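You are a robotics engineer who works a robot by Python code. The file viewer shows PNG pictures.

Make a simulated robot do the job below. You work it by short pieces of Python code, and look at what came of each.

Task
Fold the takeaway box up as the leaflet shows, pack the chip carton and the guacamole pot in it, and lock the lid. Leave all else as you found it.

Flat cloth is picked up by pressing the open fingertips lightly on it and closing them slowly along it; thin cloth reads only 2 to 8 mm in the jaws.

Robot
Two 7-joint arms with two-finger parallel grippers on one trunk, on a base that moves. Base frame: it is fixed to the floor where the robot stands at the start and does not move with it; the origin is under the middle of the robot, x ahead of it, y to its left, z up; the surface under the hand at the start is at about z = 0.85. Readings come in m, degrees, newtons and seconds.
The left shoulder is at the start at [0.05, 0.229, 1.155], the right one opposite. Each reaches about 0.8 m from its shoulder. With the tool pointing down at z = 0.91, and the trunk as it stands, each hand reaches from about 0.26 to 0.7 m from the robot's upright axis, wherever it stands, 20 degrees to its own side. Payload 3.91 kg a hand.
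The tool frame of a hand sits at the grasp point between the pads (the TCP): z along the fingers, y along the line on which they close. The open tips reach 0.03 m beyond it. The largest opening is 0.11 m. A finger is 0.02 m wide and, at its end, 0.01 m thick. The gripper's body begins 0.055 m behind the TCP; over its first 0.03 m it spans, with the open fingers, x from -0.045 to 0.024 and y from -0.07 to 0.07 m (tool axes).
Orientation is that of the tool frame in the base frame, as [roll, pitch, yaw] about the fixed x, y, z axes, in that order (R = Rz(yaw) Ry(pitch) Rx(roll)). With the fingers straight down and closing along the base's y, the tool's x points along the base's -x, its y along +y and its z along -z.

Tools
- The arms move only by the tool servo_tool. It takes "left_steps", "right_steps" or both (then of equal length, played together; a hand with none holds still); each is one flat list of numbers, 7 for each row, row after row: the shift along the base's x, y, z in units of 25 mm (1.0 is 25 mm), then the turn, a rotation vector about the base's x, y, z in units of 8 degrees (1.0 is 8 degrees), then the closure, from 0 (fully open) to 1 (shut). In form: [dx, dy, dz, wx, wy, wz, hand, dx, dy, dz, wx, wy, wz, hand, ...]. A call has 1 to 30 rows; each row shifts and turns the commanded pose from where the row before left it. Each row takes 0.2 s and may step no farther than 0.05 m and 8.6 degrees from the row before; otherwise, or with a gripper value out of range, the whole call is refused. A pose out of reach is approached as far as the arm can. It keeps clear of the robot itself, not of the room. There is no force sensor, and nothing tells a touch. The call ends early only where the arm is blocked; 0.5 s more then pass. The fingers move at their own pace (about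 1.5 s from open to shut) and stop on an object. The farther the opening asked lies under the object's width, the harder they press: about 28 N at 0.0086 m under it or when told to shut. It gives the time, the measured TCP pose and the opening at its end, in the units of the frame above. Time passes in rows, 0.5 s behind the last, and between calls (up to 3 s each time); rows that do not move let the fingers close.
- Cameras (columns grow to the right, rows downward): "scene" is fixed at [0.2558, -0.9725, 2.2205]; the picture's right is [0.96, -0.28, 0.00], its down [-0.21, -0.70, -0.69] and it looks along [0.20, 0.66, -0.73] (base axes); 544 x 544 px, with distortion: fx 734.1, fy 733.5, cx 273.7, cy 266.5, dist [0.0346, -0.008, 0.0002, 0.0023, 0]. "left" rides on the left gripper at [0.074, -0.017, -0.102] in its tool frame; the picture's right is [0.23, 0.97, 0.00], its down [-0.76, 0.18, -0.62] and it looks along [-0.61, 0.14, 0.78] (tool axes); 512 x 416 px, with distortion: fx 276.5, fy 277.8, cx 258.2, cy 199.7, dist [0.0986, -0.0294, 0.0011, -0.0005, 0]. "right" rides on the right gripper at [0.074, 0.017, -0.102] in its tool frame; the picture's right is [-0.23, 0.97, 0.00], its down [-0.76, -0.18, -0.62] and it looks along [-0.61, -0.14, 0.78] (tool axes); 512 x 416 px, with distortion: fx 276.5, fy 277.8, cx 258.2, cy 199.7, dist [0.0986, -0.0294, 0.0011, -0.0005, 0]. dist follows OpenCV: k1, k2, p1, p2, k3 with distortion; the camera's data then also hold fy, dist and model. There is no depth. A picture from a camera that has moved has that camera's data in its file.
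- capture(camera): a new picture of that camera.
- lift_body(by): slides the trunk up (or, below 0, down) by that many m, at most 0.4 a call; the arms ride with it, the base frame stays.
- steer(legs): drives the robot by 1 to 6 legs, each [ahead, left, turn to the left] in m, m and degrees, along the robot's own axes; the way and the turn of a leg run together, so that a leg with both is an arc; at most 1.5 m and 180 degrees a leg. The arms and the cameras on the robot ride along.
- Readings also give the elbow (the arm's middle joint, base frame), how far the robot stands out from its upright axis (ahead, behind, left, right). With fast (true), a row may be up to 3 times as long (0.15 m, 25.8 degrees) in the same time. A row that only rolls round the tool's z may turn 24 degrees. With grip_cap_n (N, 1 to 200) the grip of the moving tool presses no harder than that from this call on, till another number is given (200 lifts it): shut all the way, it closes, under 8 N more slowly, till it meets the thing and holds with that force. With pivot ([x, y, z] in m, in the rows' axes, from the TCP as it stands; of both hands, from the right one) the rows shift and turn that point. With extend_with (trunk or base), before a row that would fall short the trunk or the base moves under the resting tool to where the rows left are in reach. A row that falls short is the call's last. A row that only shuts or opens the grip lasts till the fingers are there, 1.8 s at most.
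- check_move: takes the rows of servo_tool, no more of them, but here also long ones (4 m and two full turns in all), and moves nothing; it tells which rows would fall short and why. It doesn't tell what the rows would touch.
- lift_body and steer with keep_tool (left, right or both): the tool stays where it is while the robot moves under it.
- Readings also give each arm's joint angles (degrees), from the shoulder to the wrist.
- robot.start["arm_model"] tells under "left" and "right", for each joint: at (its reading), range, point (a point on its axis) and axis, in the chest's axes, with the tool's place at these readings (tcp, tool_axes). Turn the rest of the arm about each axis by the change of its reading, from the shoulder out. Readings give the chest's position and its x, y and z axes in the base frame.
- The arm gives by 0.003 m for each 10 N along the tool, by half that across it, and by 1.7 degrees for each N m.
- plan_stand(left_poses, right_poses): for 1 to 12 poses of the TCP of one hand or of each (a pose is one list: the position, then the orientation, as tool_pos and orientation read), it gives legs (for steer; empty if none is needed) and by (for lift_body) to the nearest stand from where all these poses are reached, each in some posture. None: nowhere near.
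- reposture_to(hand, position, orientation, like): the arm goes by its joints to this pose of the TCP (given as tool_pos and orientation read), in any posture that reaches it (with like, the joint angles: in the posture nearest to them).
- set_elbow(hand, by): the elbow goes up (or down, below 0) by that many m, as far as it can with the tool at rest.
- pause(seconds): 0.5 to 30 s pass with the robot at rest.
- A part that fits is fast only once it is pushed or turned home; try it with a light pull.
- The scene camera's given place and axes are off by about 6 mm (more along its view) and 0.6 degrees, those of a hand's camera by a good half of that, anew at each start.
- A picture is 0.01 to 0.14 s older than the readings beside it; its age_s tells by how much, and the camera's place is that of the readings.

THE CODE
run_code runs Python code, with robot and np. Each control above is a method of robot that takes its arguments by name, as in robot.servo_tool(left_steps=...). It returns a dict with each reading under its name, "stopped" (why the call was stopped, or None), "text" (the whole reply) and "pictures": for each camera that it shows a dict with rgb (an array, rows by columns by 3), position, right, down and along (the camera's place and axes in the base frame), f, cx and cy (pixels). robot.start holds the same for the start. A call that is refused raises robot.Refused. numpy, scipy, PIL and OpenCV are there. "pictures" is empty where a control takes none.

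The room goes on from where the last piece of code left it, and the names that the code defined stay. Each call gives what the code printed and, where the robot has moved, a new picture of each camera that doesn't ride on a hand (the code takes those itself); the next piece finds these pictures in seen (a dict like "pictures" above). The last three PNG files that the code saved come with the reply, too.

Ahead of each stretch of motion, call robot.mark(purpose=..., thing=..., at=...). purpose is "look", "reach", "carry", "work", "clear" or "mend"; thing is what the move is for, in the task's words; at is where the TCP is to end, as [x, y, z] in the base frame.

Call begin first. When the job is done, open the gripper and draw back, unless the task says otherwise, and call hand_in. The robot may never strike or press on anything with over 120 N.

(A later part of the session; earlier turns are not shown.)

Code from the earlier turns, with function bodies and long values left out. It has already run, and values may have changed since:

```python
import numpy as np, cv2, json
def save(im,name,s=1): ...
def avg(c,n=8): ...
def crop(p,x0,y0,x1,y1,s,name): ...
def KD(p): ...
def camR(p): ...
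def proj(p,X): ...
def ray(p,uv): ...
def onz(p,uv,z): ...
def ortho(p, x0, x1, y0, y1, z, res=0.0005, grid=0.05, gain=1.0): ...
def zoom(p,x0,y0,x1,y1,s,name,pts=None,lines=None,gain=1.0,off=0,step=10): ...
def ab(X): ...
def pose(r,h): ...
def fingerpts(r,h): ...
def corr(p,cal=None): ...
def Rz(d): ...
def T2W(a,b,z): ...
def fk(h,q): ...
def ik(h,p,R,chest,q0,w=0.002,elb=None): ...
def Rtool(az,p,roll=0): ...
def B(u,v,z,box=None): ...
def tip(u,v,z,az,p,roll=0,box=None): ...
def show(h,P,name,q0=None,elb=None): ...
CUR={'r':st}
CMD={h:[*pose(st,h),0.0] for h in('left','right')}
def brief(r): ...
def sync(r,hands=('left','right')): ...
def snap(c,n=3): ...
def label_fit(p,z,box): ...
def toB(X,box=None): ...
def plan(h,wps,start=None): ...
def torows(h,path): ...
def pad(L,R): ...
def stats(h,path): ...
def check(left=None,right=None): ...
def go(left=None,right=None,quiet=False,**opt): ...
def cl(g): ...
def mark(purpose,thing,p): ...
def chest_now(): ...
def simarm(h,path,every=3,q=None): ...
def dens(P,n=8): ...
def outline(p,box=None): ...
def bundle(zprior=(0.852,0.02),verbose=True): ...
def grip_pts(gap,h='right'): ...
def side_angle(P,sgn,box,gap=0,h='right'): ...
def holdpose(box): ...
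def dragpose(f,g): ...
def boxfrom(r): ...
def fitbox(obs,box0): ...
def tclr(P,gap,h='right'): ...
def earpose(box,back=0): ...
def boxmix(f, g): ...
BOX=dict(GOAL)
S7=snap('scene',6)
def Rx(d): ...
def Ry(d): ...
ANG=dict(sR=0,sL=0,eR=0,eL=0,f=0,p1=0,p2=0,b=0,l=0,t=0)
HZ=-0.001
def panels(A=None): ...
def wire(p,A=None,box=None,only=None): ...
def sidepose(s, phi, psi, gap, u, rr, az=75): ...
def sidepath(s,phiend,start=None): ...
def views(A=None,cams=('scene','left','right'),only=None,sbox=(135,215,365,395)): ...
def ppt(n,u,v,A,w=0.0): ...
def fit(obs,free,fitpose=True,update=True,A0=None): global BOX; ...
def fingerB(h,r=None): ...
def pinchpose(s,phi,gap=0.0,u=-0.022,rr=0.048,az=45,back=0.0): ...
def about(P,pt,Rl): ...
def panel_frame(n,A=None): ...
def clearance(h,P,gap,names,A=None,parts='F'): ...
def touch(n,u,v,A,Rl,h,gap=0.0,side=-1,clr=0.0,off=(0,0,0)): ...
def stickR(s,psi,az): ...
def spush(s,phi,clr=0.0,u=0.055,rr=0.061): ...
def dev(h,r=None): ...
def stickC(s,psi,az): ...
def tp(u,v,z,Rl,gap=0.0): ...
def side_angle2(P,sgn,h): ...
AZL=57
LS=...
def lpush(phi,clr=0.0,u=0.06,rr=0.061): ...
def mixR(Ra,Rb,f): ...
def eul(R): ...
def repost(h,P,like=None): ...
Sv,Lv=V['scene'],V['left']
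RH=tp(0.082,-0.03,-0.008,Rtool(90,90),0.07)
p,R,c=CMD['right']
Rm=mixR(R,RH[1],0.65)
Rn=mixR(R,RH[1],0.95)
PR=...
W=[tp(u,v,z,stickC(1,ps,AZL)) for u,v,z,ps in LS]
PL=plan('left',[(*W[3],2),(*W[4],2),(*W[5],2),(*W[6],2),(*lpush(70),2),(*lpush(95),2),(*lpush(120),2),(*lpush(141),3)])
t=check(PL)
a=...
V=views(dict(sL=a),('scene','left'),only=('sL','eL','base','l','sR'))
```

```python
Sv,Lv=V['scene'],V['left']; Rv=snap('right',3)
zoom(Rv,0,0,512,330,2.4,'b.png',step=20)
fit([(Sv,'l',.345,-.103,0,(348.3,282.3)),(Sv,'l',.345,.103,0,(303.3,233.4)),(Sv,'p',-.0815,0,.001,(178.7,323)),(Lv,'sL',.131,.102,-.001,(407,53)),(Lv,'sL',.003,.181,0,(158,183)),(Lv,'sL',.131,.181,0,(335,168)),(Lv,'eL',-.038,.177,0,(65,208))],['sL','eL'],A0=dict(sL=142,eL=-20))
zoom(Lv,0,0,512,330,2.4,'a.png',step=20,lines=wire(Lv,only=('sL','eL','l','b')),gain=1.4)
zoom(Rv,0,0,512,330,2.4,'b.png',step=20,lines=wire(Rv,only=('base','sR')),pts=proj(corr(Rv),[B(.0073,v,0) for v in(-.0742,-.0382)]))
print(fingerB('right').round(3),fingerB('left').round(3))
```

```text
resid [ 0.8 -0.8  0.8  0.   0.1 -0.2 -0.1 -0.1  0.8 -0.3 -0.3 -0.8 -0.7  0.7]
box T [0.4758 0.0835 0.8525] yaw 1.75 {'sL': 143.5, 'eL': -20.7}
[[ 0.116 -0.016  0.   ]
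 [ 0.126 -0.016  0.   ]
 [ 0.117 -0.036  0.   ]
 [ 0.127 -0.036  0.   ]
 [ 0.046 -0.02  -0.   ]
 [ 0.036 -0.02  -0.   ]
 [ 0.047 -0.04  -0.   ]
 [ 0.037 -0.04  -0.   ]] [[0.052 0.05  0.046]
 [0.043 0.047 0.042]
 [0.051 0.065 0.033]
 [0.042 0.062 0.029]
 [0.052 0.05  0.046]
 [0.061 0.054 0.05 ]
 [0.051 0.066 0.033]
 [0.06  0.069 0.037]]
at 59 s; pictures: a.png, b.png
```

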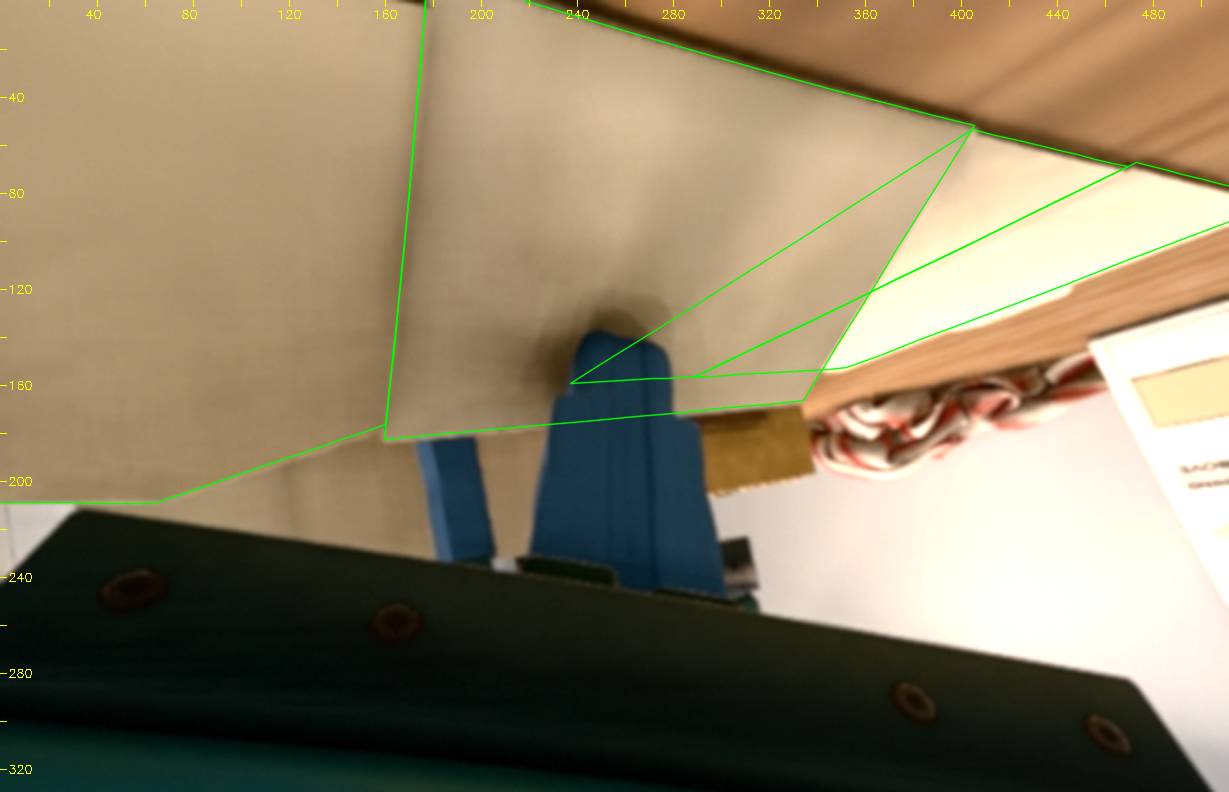

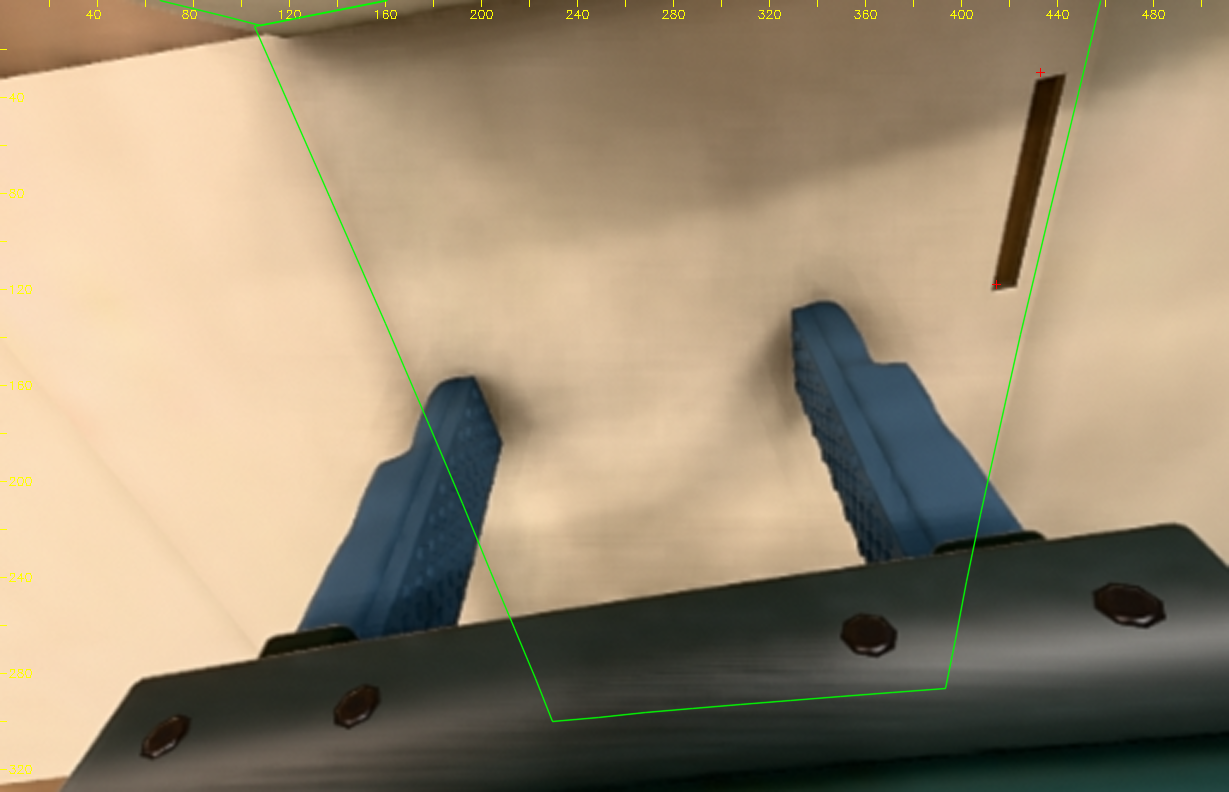

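```python
G=tuple(CMD['left'])
r=go(left=[about(G,(0,.102,HZ),Rx(6))],quiet=True); print(dev('left'),dev('right'))
PL=plan('left',[(*lpush(125,u=0.052),2),(*lpush(95,u=0.048),2),(*lpush(68,0.005,u=0.035),3)])
r=go(left=PL)
V=views(dict(sL=78,eL=-8),('scene','left'),only=('sL','eL','base','l','sR'))
```

```text
[0.2 1.8 4.4] [ 3.1 -0.1  8.1]
left [0.4245 0.3481 0.9214] dev mm [0.2 0.1 0.8] deg [ 0.2 -0.   0.1] gap 0.0001 q [11.3, 40.1, 0.4, 107.9, 78.6, -77.1, -67.5] elbowT [0.123 0.368 0.93 ]
right [0.5305 0.1824 0.8826] dev mm [2.9 0.6 8.1] deg [ 0.1 -0.2 -0.4] gap 0.0695 q [88.1, -5.3, -105.1, 57.1, 96.5, -76.5, -26.0] elbowT [ 0.435 -0.207  1.141]
t 61.4 chest [0.0723, -0.0566, 1.1559] [0.073, -0.058, 20.0]
at 61 s; pictures: scene, v_s.png, v_l.png
```

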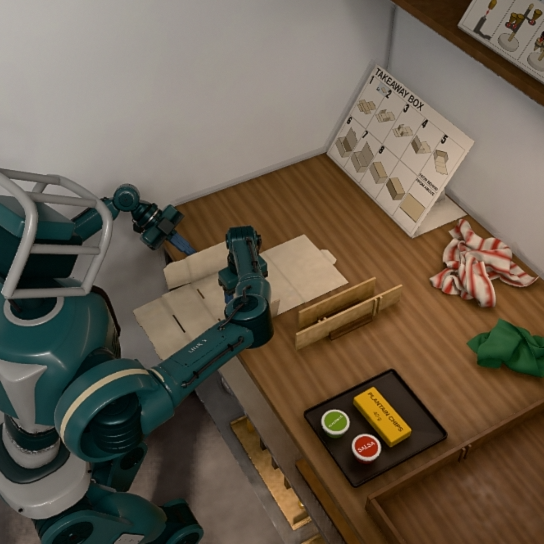

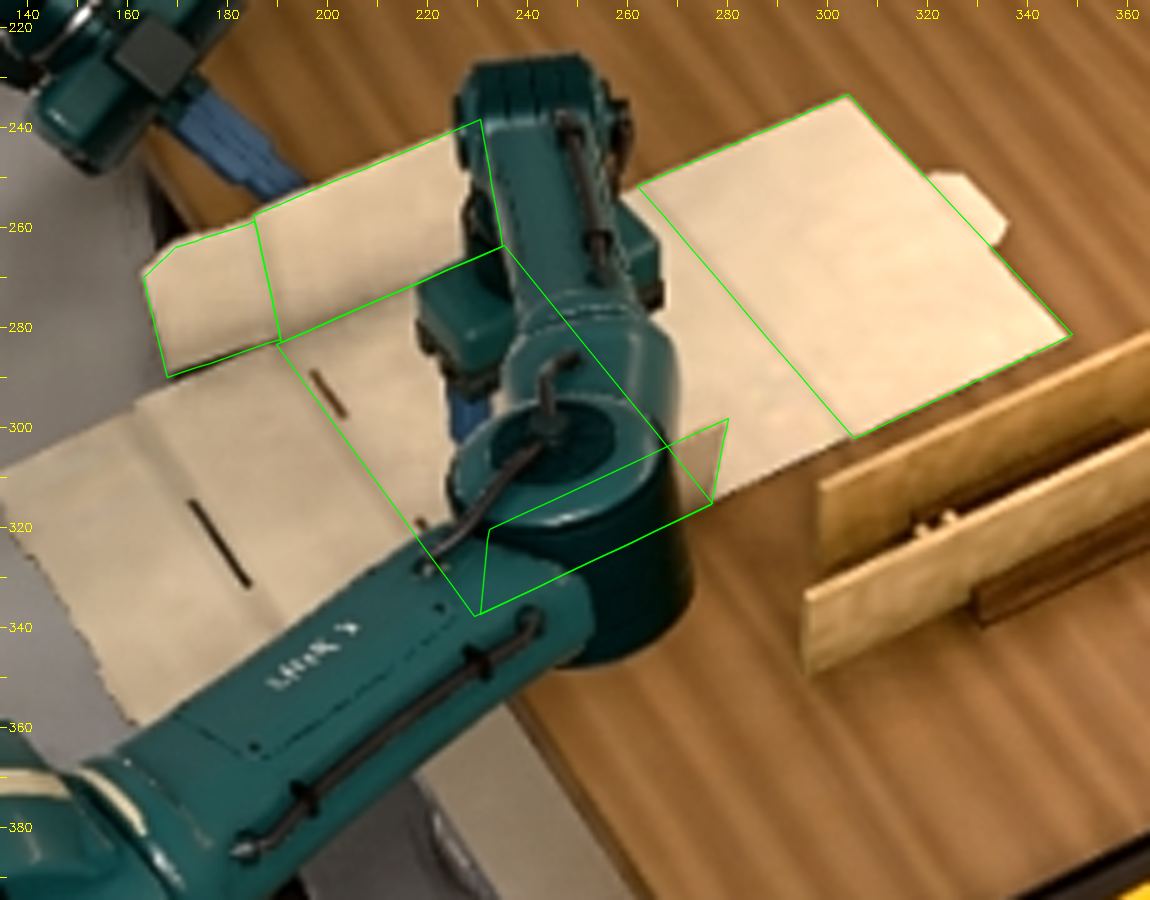

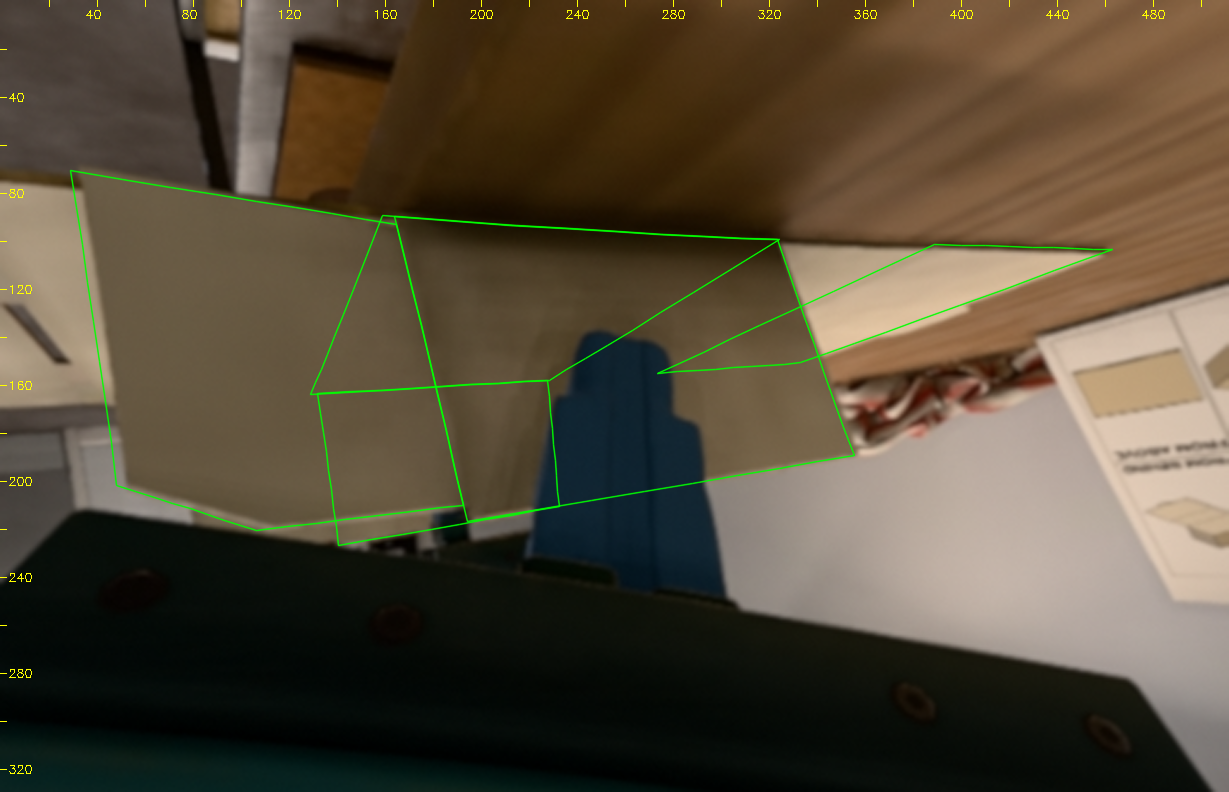

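```python
fit([(V['left'],'eL',-.057,.104,0,(34.5,79)),(V['left'],'eL',-.057,.166,0,(52,201)),(V['left'],'sL',.131,.181,0,(356.5,189)),(V['scene'],'sL',.003,.181,0,(185,257.3))],['sL','eL'],fitpose=False,A0=dict(sL=78,eL=-2))
def epush(s,e,clr=0.0,d=0.043,rr=0.024):
    n='L' if s>0 else 'R'; psi=np.interp(e,[0,45,90,150],[52,64,78,84]); az=np.interp(e,[0,60,110,150],[64,64,68,72])
    return touch('e'+n,0.003-d,s*(0.102+rr),{'e'+n:e},stickC(s,psi,az),'left' if s>0 else 'right',clr=clr)
PL=plan('left',[(*epush(1,ANG['eL'],0.012),5),(*epush(1,20),2),(*epush(1,45),2),(*epush(1,70),2),(*epush(1,95),2),(*epush(1,120),2),(*epush(1,148),3)])
es=[ANG['eL']]*5+list(np.interp(np.arange(1,14),[0,2,4,6,8,10,13],[-10,20,45,70,95,120,148]))
for P,e_ in zip(PL,es): 
    A=dict(eL=max(e_,ANG['eL'])); c1=clearance('left',P,0,['sL','eL','f','base'],A); c2=clearance('left',P,0,['sL','eL'],A,'B')
    print(round(e_),toB(P[0]+.03*P[1][:,2]).round(3),{k:v[0] for k,v in c1.items()},c1['eL'][1],{k:v[0] for k,v in c2.items()},tclr(P,0,'left'))
check(PL); simarm('left',PL)
```

```text
resid [-2.   0.  -1.8  1.8  0.4 -0.2 -0.1 -0.1]
box T [0.4758 0.0835 0.8525] yaw 1.75 {'sL': 76.6, 'eL': -2.4}
-2 [[0.023 0.141 0.044]] {'sL': 0.0163, 'eL': 0.02, 'f': 0.0559, 'base': 0.0547} [0.014, 0.156, -0.017] {'sL': 0.0676, 'eL': 0.05} [0.0356, 0.0718]
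-2 [[0.005 0.141 0.036]] {'sL': 0.0199, 'eL': 0.0185, 'f': 0.0483, 'base': 0.0491} [-0.004, 0.148, -0.018] {'sL': 0.0704, 'eL': 0.0533} [0.0285, 0.0788]
-2 [[-0.015  0.141  0.027]] {'sL': 0.0263, 'eL': 0.0195, 'f': 0.0412, 'base': 0.0482} [-0.024, 0.139, -0.019] {'sL': 0.0723, 'eL': 0.056} [0.0273, 0.0864]
-2 [[-0.031  0.139  0.02 ]] {'sL': 0.0348, 'eL': 0.0182, 'f': 0.0342, 'base': 0.0491} [-0.04, 0.131, -0.018] {'sL': 0.0721, 'eL': 0.0561} [0.0319, 0.0872]
-2 [[-0.039  0.133  0.016]] {'sL': 0.0383, 'eL': 0.0131, 'f': 0.0275, 'base': 0.0479} [-0.048, 0.126, -0.013] {'sL': 0.0684, 'eL': 0.053} [0.0373, 0.089]
5 [[-0.041  0.119  0.019]] {'sL': 0.0356, 'eL': 0.0057, 'f': 0.0208, 'base': 0.0444} [-0.049, 0.125, -0.006] {'sL': 0.062, 'eL': 0.0487} [0.04, 0.0949]
20 [[-0.041  0.104  0.023]] {'sL': 0.0359, 'eL': 0.0011, 'f': 0.0161, 'base': 0.0416} [-0.035, 0.133, -0.001] {'sL': 0.0568, 'eL': 0.0476} [0.0425, 0.1024]
32 [[-0.04   0.095  0.025]] {'sL': 0.0345, 'eL': 0.0003, 'f': 0.017, 'base': 0.0404} [-0.038, 0.133, -0.0] {'sL': 0.0533, 'eL': 0.047} [0.0427, 0.1074]
45 [[-0.037  0.087  0.027]] {'sL': 0.033, 'eL': 0.0011, 'f': 0.0193, 'base': 0.0395} [-0.04, 0.132, -0.001] {'sL': 0.0503, 'eL': 0.0468} [0.0418, 0.1113]
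58 [[-0.031  0.079  0.029]] {'sL': 0.0319, 'eL': 0.001, 'f': 0.0218, 'base': 0.0378} [-0.043, 0.132, -0.001] {'sL': 0.0472, 'eL': 0.0458} [0.0397, 0.1141]
70 [[-0.023  0.072  0.031]] {'sL': 0.0314, 'eL': 0.0011, 'f': 0.0242, 'base': 0.0357} [-0.046, 0.131, -0.001] {'sL': 0.0446, 'eL': 0.0446} [0.0373, 0.1152]
82 [[-0.014  0.068  0.032]] {'sL': 0.0317, 'eL': 0.0014, 'f': 0.0262, 'base': 0.0333} [-0.048, 0.13, -0.001] {'sL': 0.0442, 'eL': 0.0435} [0.0349, 0.1149]
95 [[-0.004  0.065  0.032]] {'sL': 0.0339, 'eL': 0.0011, 'f': 0.0276, 'base': 0.0305} [-0.031, 0.13, -0.001] {'sL': 0.0442, 'eL': 0.0423} [0.0321, 0.1134]
108 [[0.005 0.064 0.033]] {'sL': 0.0346, 'eL': 0.0003, 'f': 0.0283, 'base': 0.0286} [-0.033, 0.13, -0.0] {'sL': 0.0429, 'eL': 0.041} [0.0298, 0.1112]
120 [[0.013 0.065 0.033]] {'sL': 0.0338, 'eL': 0.0011, 'f': 0.0289, 'base': 0.0286} [-0.036, 0.13, -0.001] {'sL': 0.0413, 'eL': 0.0401} [0.0296, 0.1092]
129 [[0.02  0.067 0.032]] {'sL': 0.0312, 'eL': 0.0002, 'f': 0.0306, 'base': 0.0283} [-0.038, 0.13, 0.0] {'sL': 0.0386, 'eL': 0.0386} [0.0293, 0.107]
139 [[0.028 0.071 0.031]] {'sL': 0.027, 'eL': 0.0003, 'f': 0.0335, 'base': 0.0277} [-0.04, 0.134, 0.0] {'sL': 0.0353, 'eL': 0.0368} [0.0287, 0.1049]
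148 [[0.032 0.074 0.03 ]] {'sL': 0.0243, 'eL': 0.0011, 'f': 0.0358, 'base': 0.0273} [-0.043, 0.13, -0.001] {'sL': 0.0331, 'eL': 0.0359} [0.0283, 0.1037]
left (18, np.float64(0.021), np.float64(3.92))
every row is in reach
2 [ -1.  42.   6. 116.  78. -76. -68.] err 0.000 0.0 elb [0.071 0.371 0.926] wr [0.354 0.35  1.027]
5 [ -4.  42.   4. 125.  70. -76. -63.] err 0.000 0.0 elb [0.056 0.37  0.927] wr [0.332 0.314 1.032]
8 [  5.  41.  -8. 131.  56. -84. -52.] err 0.000 0.0 elb [0.094 0.367 0.923] wr [0.337 0.253 1.057]
11 [ 20.  36. -22. 129.  45. -96. -48.] err 0.000 0.0 elb [0.16  0.35  0.923] wr [0.368 0.198 1.079]
14 [  29.   32.  -28.  121.   42. -102.  -49.] err 0.000 0.0 elb [0.204 0.335 0.93 ] wr [0.407 0.178 1.088]
17 [  34.   31.  -30.  115.   43. -105.  -51.] err 0.000 0.0 elb [0.225 0.33  0.94 ] wr [0.436 0.179 1.091]
at 61 s; pictures: scene
```

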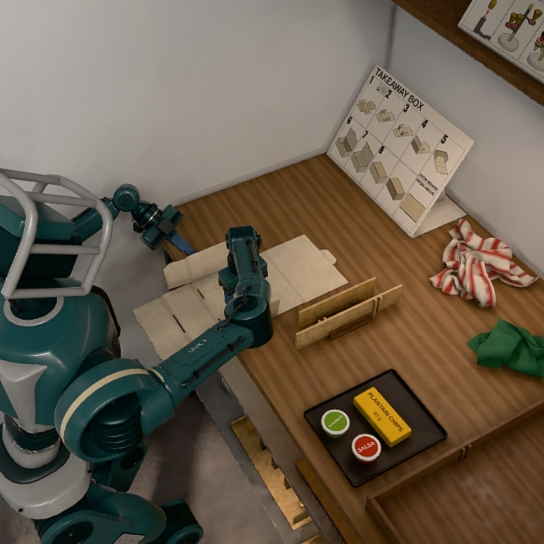

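```python
mark('work','takeaway box: left ear',PL[-1][0])
r=go(PL); print(dev('left'),dev('right'))
V=views(dict(eL=148),('scene','left'),only=('sL','eL','base','l','sR'))
```

```text
left [0.4471 0.2668 0.9127] dev mm [ 0.1 -2.2  1.5] deg [ 0.1 -0.1 -0.3] gap 0.0001 q [35.1, 32.2, -32.1, 114.9, 44.4, -103.7, -49.6] elbowT [0.229 0.338 0.942]
right [0.5327 0.1815 0.8836] dev mm [ 5.1 -0.3  9.1] deg [-0.1 -0.1  0.1] gap 0.0695 q [88.2, -5.2, -105.0, 57.0, 96.5, -76.7, -26.6] elbowT [ 0.435 -0.207  1.143]
t 65.3 chest [0.0736, -0.057, 1.1547] [0.0732, -0.0581, 19.9]
[-0.4 -2.2  1.5] [ 4.9 -1.6  9.1]
at 66 s; pictures: scene, v_s.png, v_l.png
```

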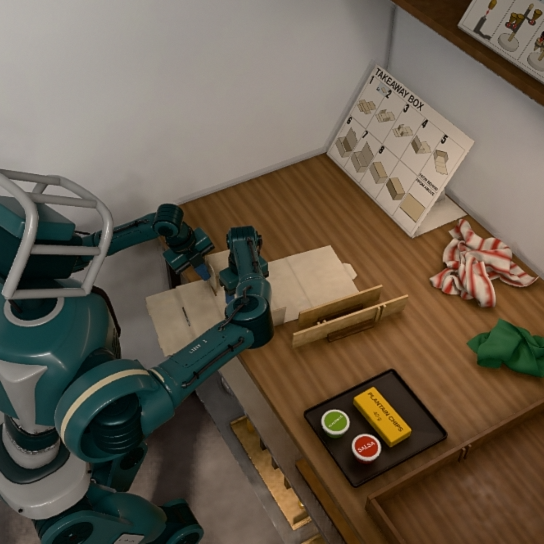

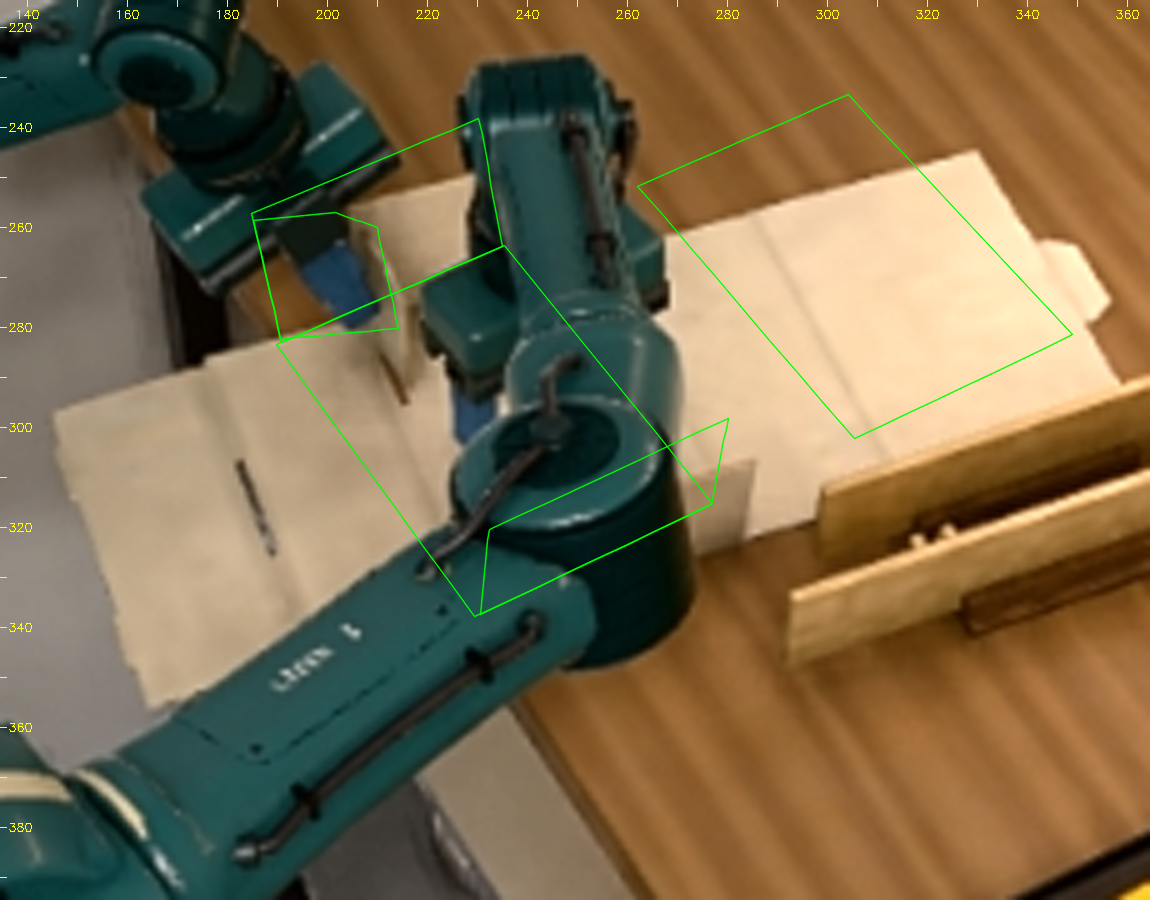

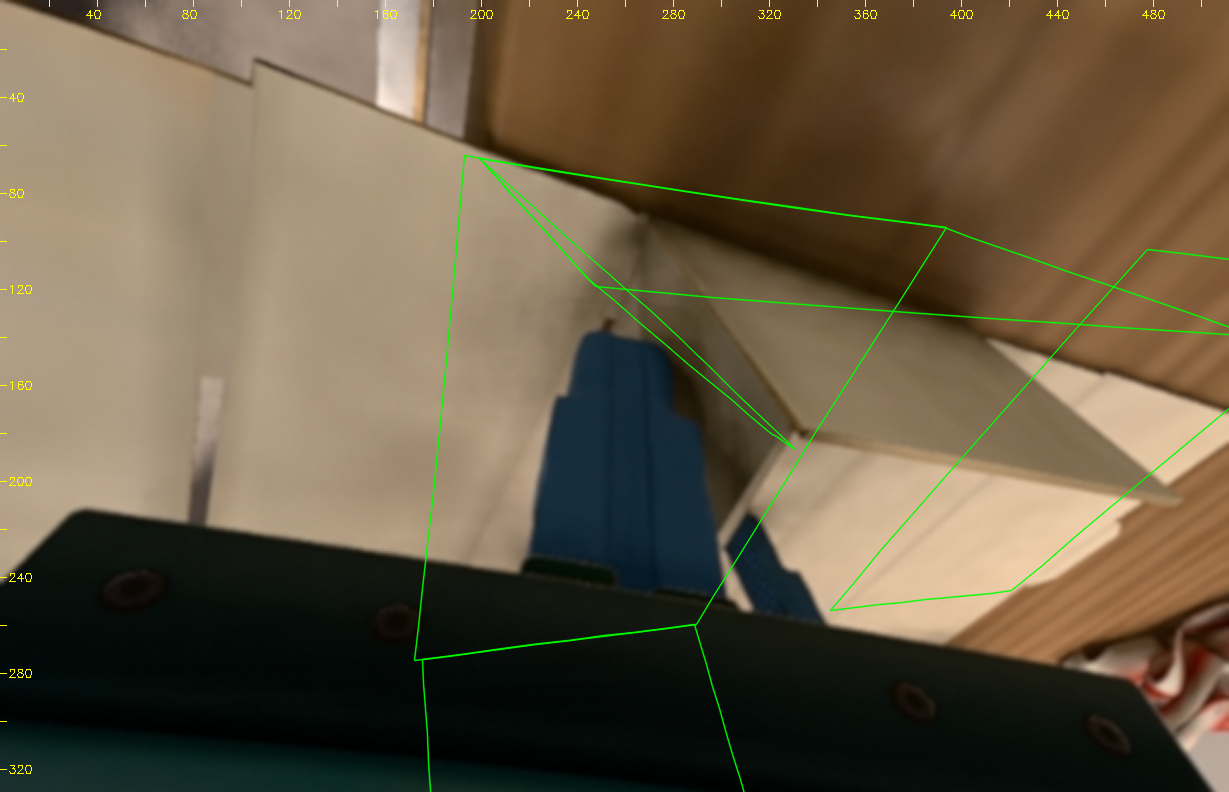

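```python
Sv,Lv=V['scene'],V['left']; Rv=snap('right',3)
zoom(Lv,180,60,512,290,4,'a.png',gain=1.6)
zoom(Rv,0,0,512,330,2.4,'b.png',step=20)
zoom(Sv,135,215,425,385,4.6,'c.png',gain=1.5)
```

```text
at 67 s; pictures: a.png, b.png, c.png
```

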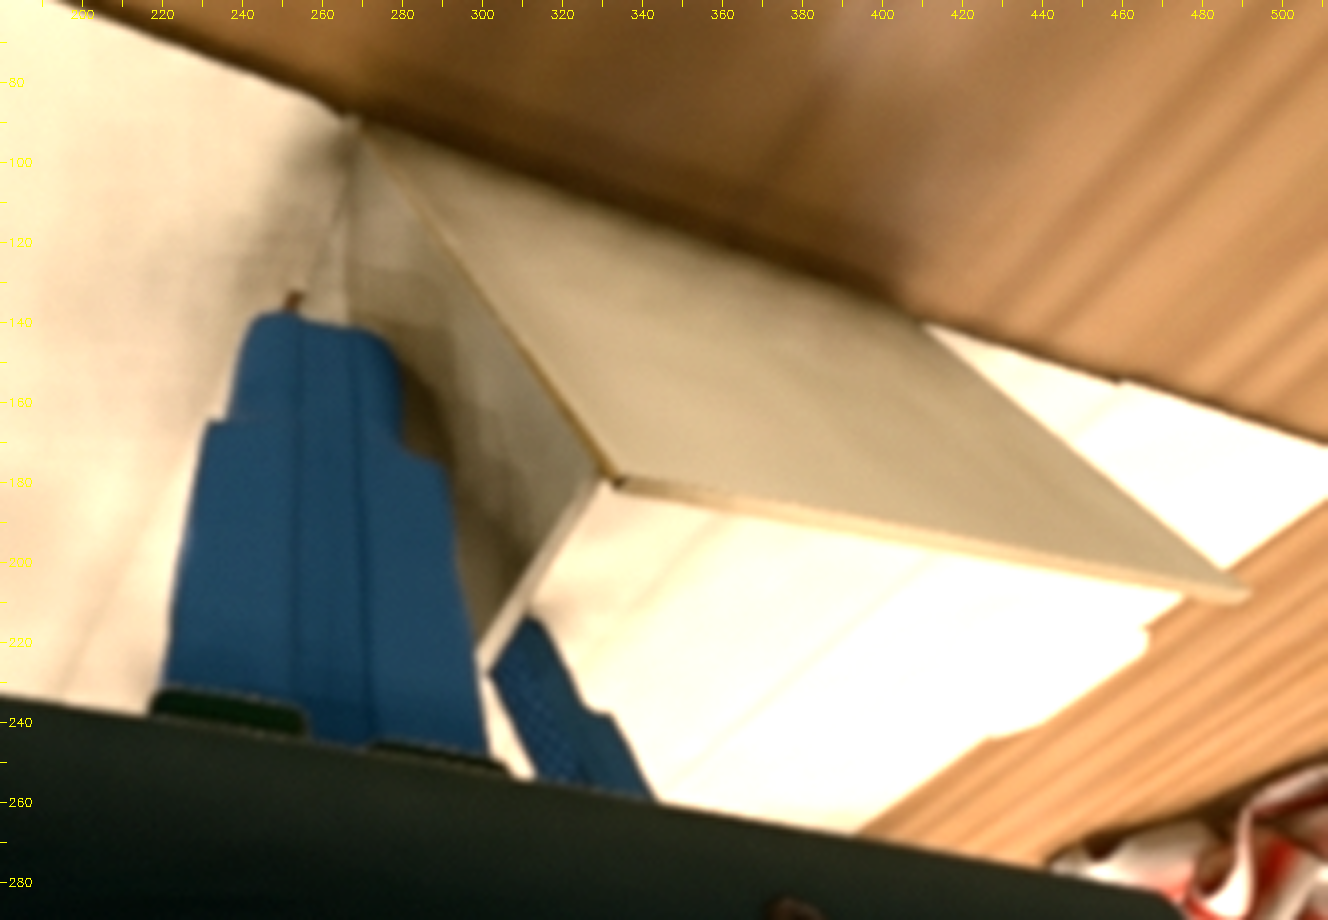

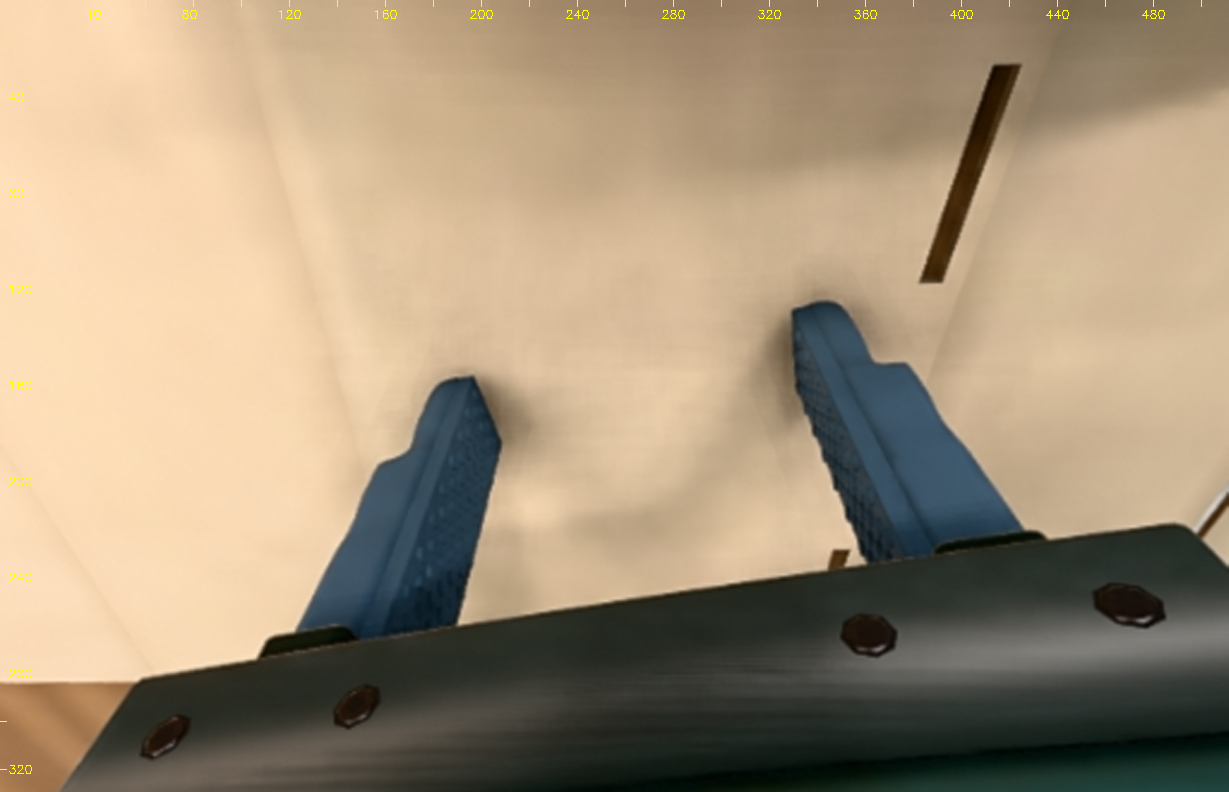

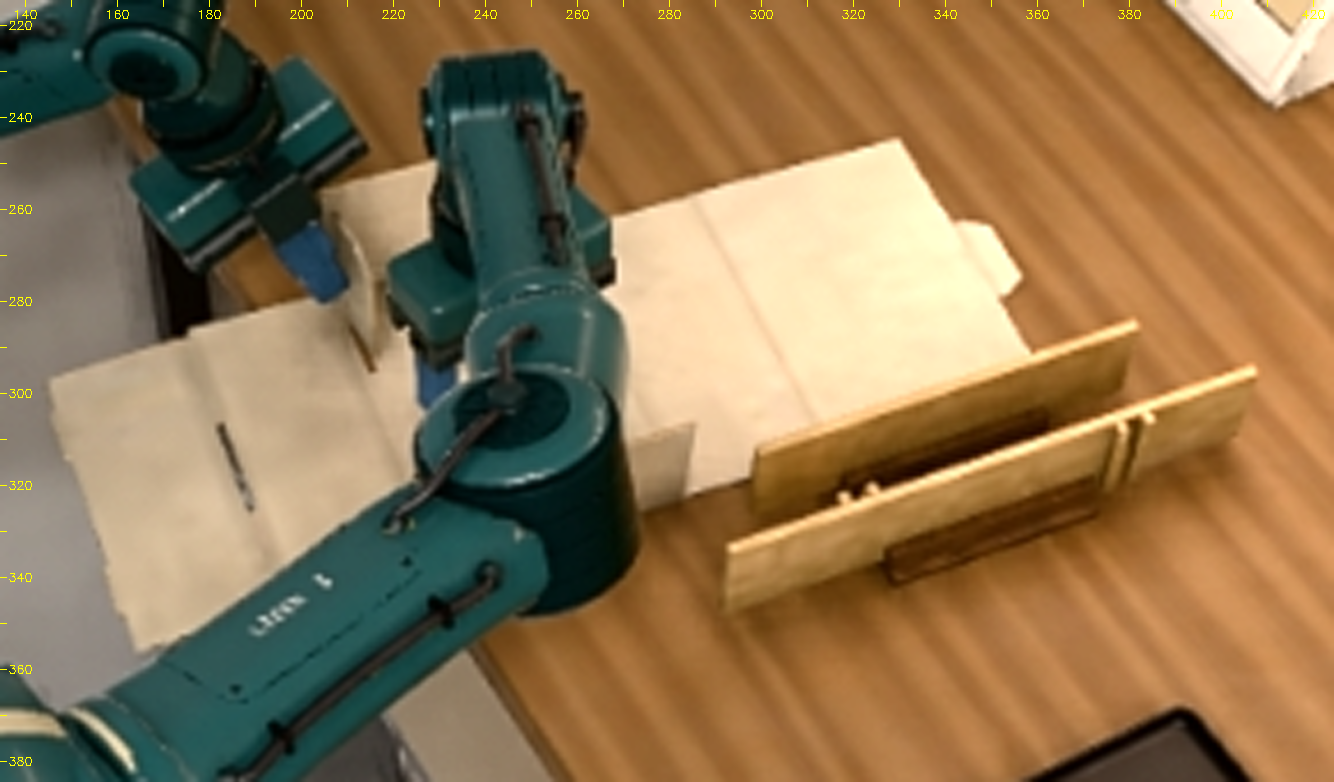

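```python
fit([(Sv,'l',.345,.103,0,(330,244.5)),(Sv,'p',-.0815,0,.001,(185.8,316)),(Sv,'sR',.131,-.181,0,(285.5,306.5)),(Lv,'sL',.131,.102,-.001,(410,140)),(Lv,'sL',.003,.181,0,(333,181)),(Lv,'sL',.131,.181,0,(490,209)),(Lv,'eL',-.038,.177,0,(299.5,225)),(Lv,'f',-.078,.103,0,(106,25)),(Rv,'base',.0073,-.0562,.001,(403,72)),(Lv,'base',.0073,.0742,.001,(253.5,132.5))],['sL','eL','sR'],A0=dict(sL=88,eL=100))
zoom(Lv,180,60,512,290,4,'a.png',gain=1.6,lines=wire(Lv))
print(fingerB('right').round(3),fingerB('left').round(3))
print(clearance('left',pose(CUR['r'],'left'),0,['sL','eL']))
print([ppt('eL',u,v,{}).round(4) for u,v in[(-.057,.104),(-.057,.166),(-.038,.177)]])
old=onz(corr(S7),[(298.7,311),(375,277.5),(295.5,334),(402,286)],0.91); new=onz(corr(Sv),[(299,312.5),(381.5,285),(293,333.5),(407.5,294.5)],0.91)
print('rack moved',ab(old).round(3),(ab(new)-ab(old)).round(3))
zoom(Sv,135,215,425,385,4.6,'c.png',gain=1.5,lines=wire(Sv))
```

```text
resid [-0.1  0.3 -0.7  0.  -0.3  0.1 -1.9 -1.8  0.4  0.2  1.1  0.8  1.   6.4 -0.8  0.   0.1  2.1  1.   0.3]
box T [0.4969 0.0796 0.8525] yaw -9.23 {'sL': 87.8, 'eL': 106.4, 'sR': 78.7}
[[ 0.097  0.006  0.001]
 [ 0.107  0.008  0.001]
 [ 0.102 -0.014  0.001]
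 [ 0.112 -0.011  0.001]
 [ 0.03  -0.012  0.001]
 [ 0.02  -0.014  0.001]
 [ 0.035 -0.031  0.001]
 [ 0.025 -0.034  0.001]] [[-0.002  0.067  0.033]
 [-0.011  0.065  0.03 ]
 [-0.006  0.087  0.031]
 [-0.015  0.085  0.028]
 [-0.002  0.067  0.033]
 [ 0.007  0.069  0.036]
 [-0.006  0.087  0.031]
 [ 0.004  0.089  0.034]]
{'sL': (0.0137, [-0.0, 0.165, 0.013]), 'eL': (0.0041, [-0.011, 0.136, -0.004])}
[array([0.0199, 0.0446, 0.0032]), array([0.0199, 0.047 , 0.0652]), array([0.0146, 0.0656, 0.0755])]
rack moved [[ 0.636 -0.071]
 [ 0.852 -0.072]
 [ 0.595 -0.125]
 [ 0.891 -0.127]] [[-0.002 -0.004]
 [-0.001 -0.028]
 [-0.004  0.004]
 [-0.005 -0.028]]
at 67 s; pictures: a.png, c.png
```

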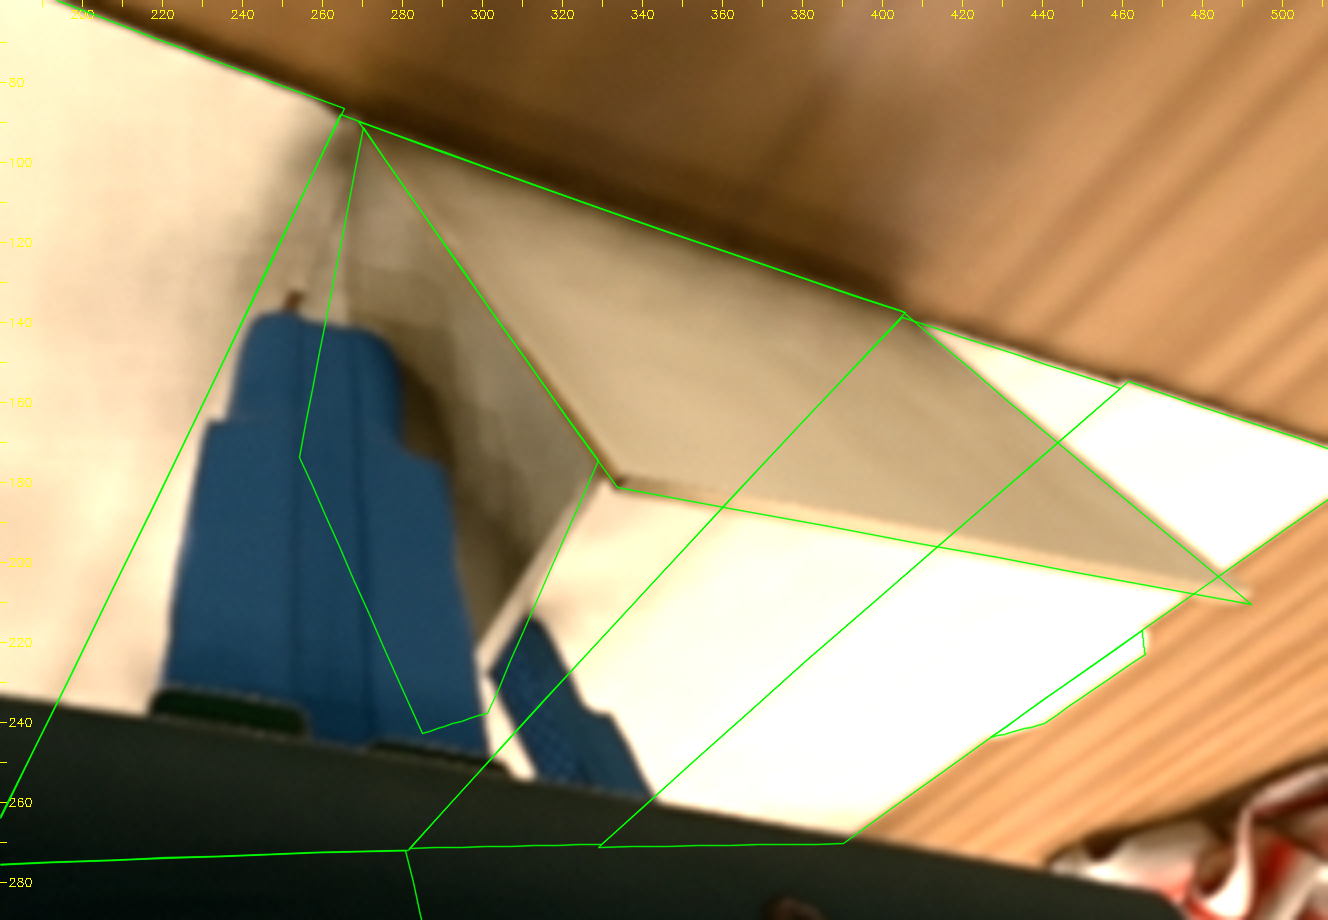

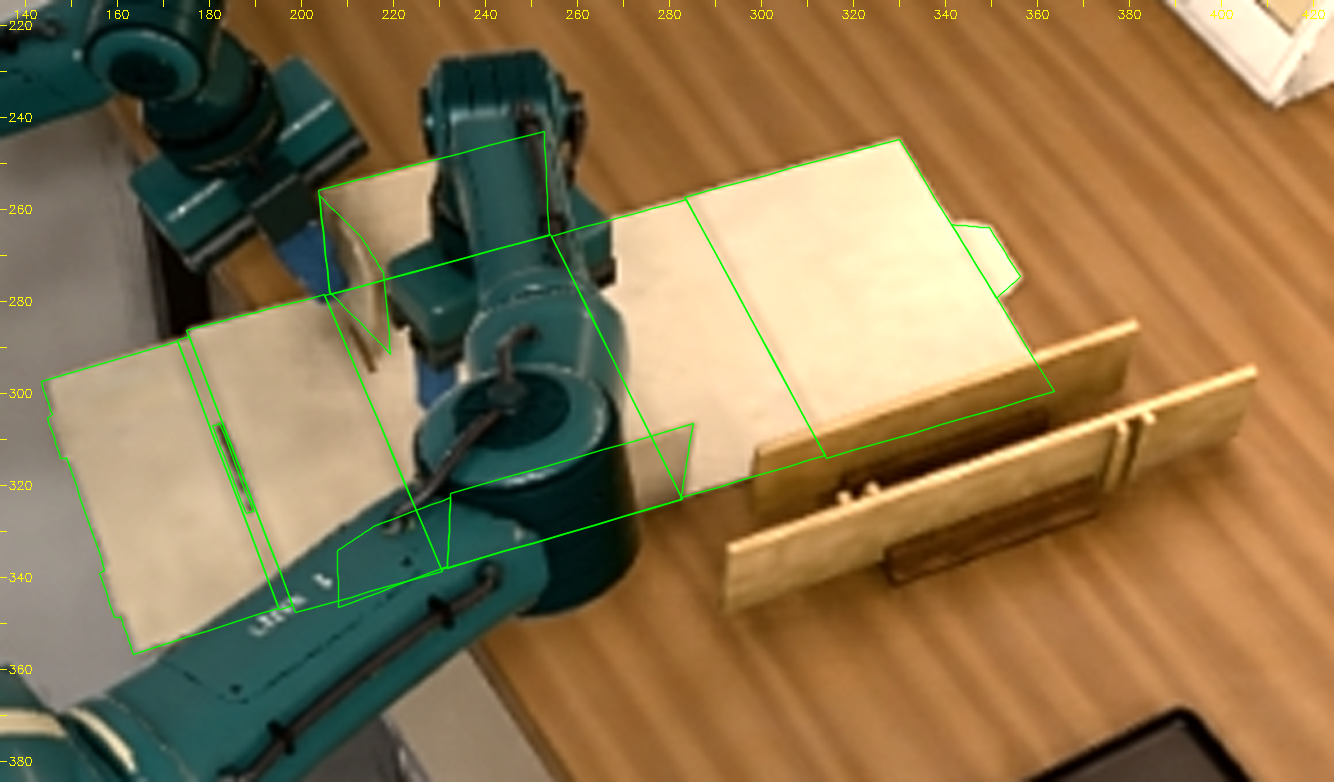

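```python
p,R,c=CMD['left']; Rb=Rz(BOX['yaw'])
PL=plan('left',[(p+Rb@np.array([-0.025,-0.002,0.002]),R,c,2),(p+Rb@np.array([-0.06,0.02,0.004]),R,c,3)])
check(PL); simarm('left',PL,every=5)
mark('clear','takeaway box: left ear',PL[-1][0])
r=go(PL)
V=views(dict(eL=60,sL=80),('scene','left'),only=('sL','eL','base','l','sR'))
```

```text
left (5, np.float64(0.0167), np.float64(0.0))
every row is in reach
4 [  26.   41.  -25.  127.   49. -104.  -48.] err 0.000 0.0 elb [0.176 0.372 0.948] wr [0.38  0.208 1.095]
left [0.3858 0.2863 0.9158] dev mm [0.  1.3 0.6] deg [ 0.1 -0.2 -0.2] gap 0.0001 q [27.4, 43.5, -27.6, 126.8, 50.6, -101.5, -46.3] elbowT [0.176 0.384 0.961]
right [0.5324 0.1817 0.8836] dev mm [ 4.8 -0.1  9.1] deg [-0.1 -0.1  0.1] gap 0.0695 q [88.1, -5.2, -105.1, 57.0, 96.5, -76.7, -26.5] elbowT [ 0.435 -0.207  1.143]
t 68.2 chest [0.0724, -0.0567, 1.1539] [0.073, -0.058, 20.0]
at 68 s; pictures: scene, v_s.png, v_l.png
```

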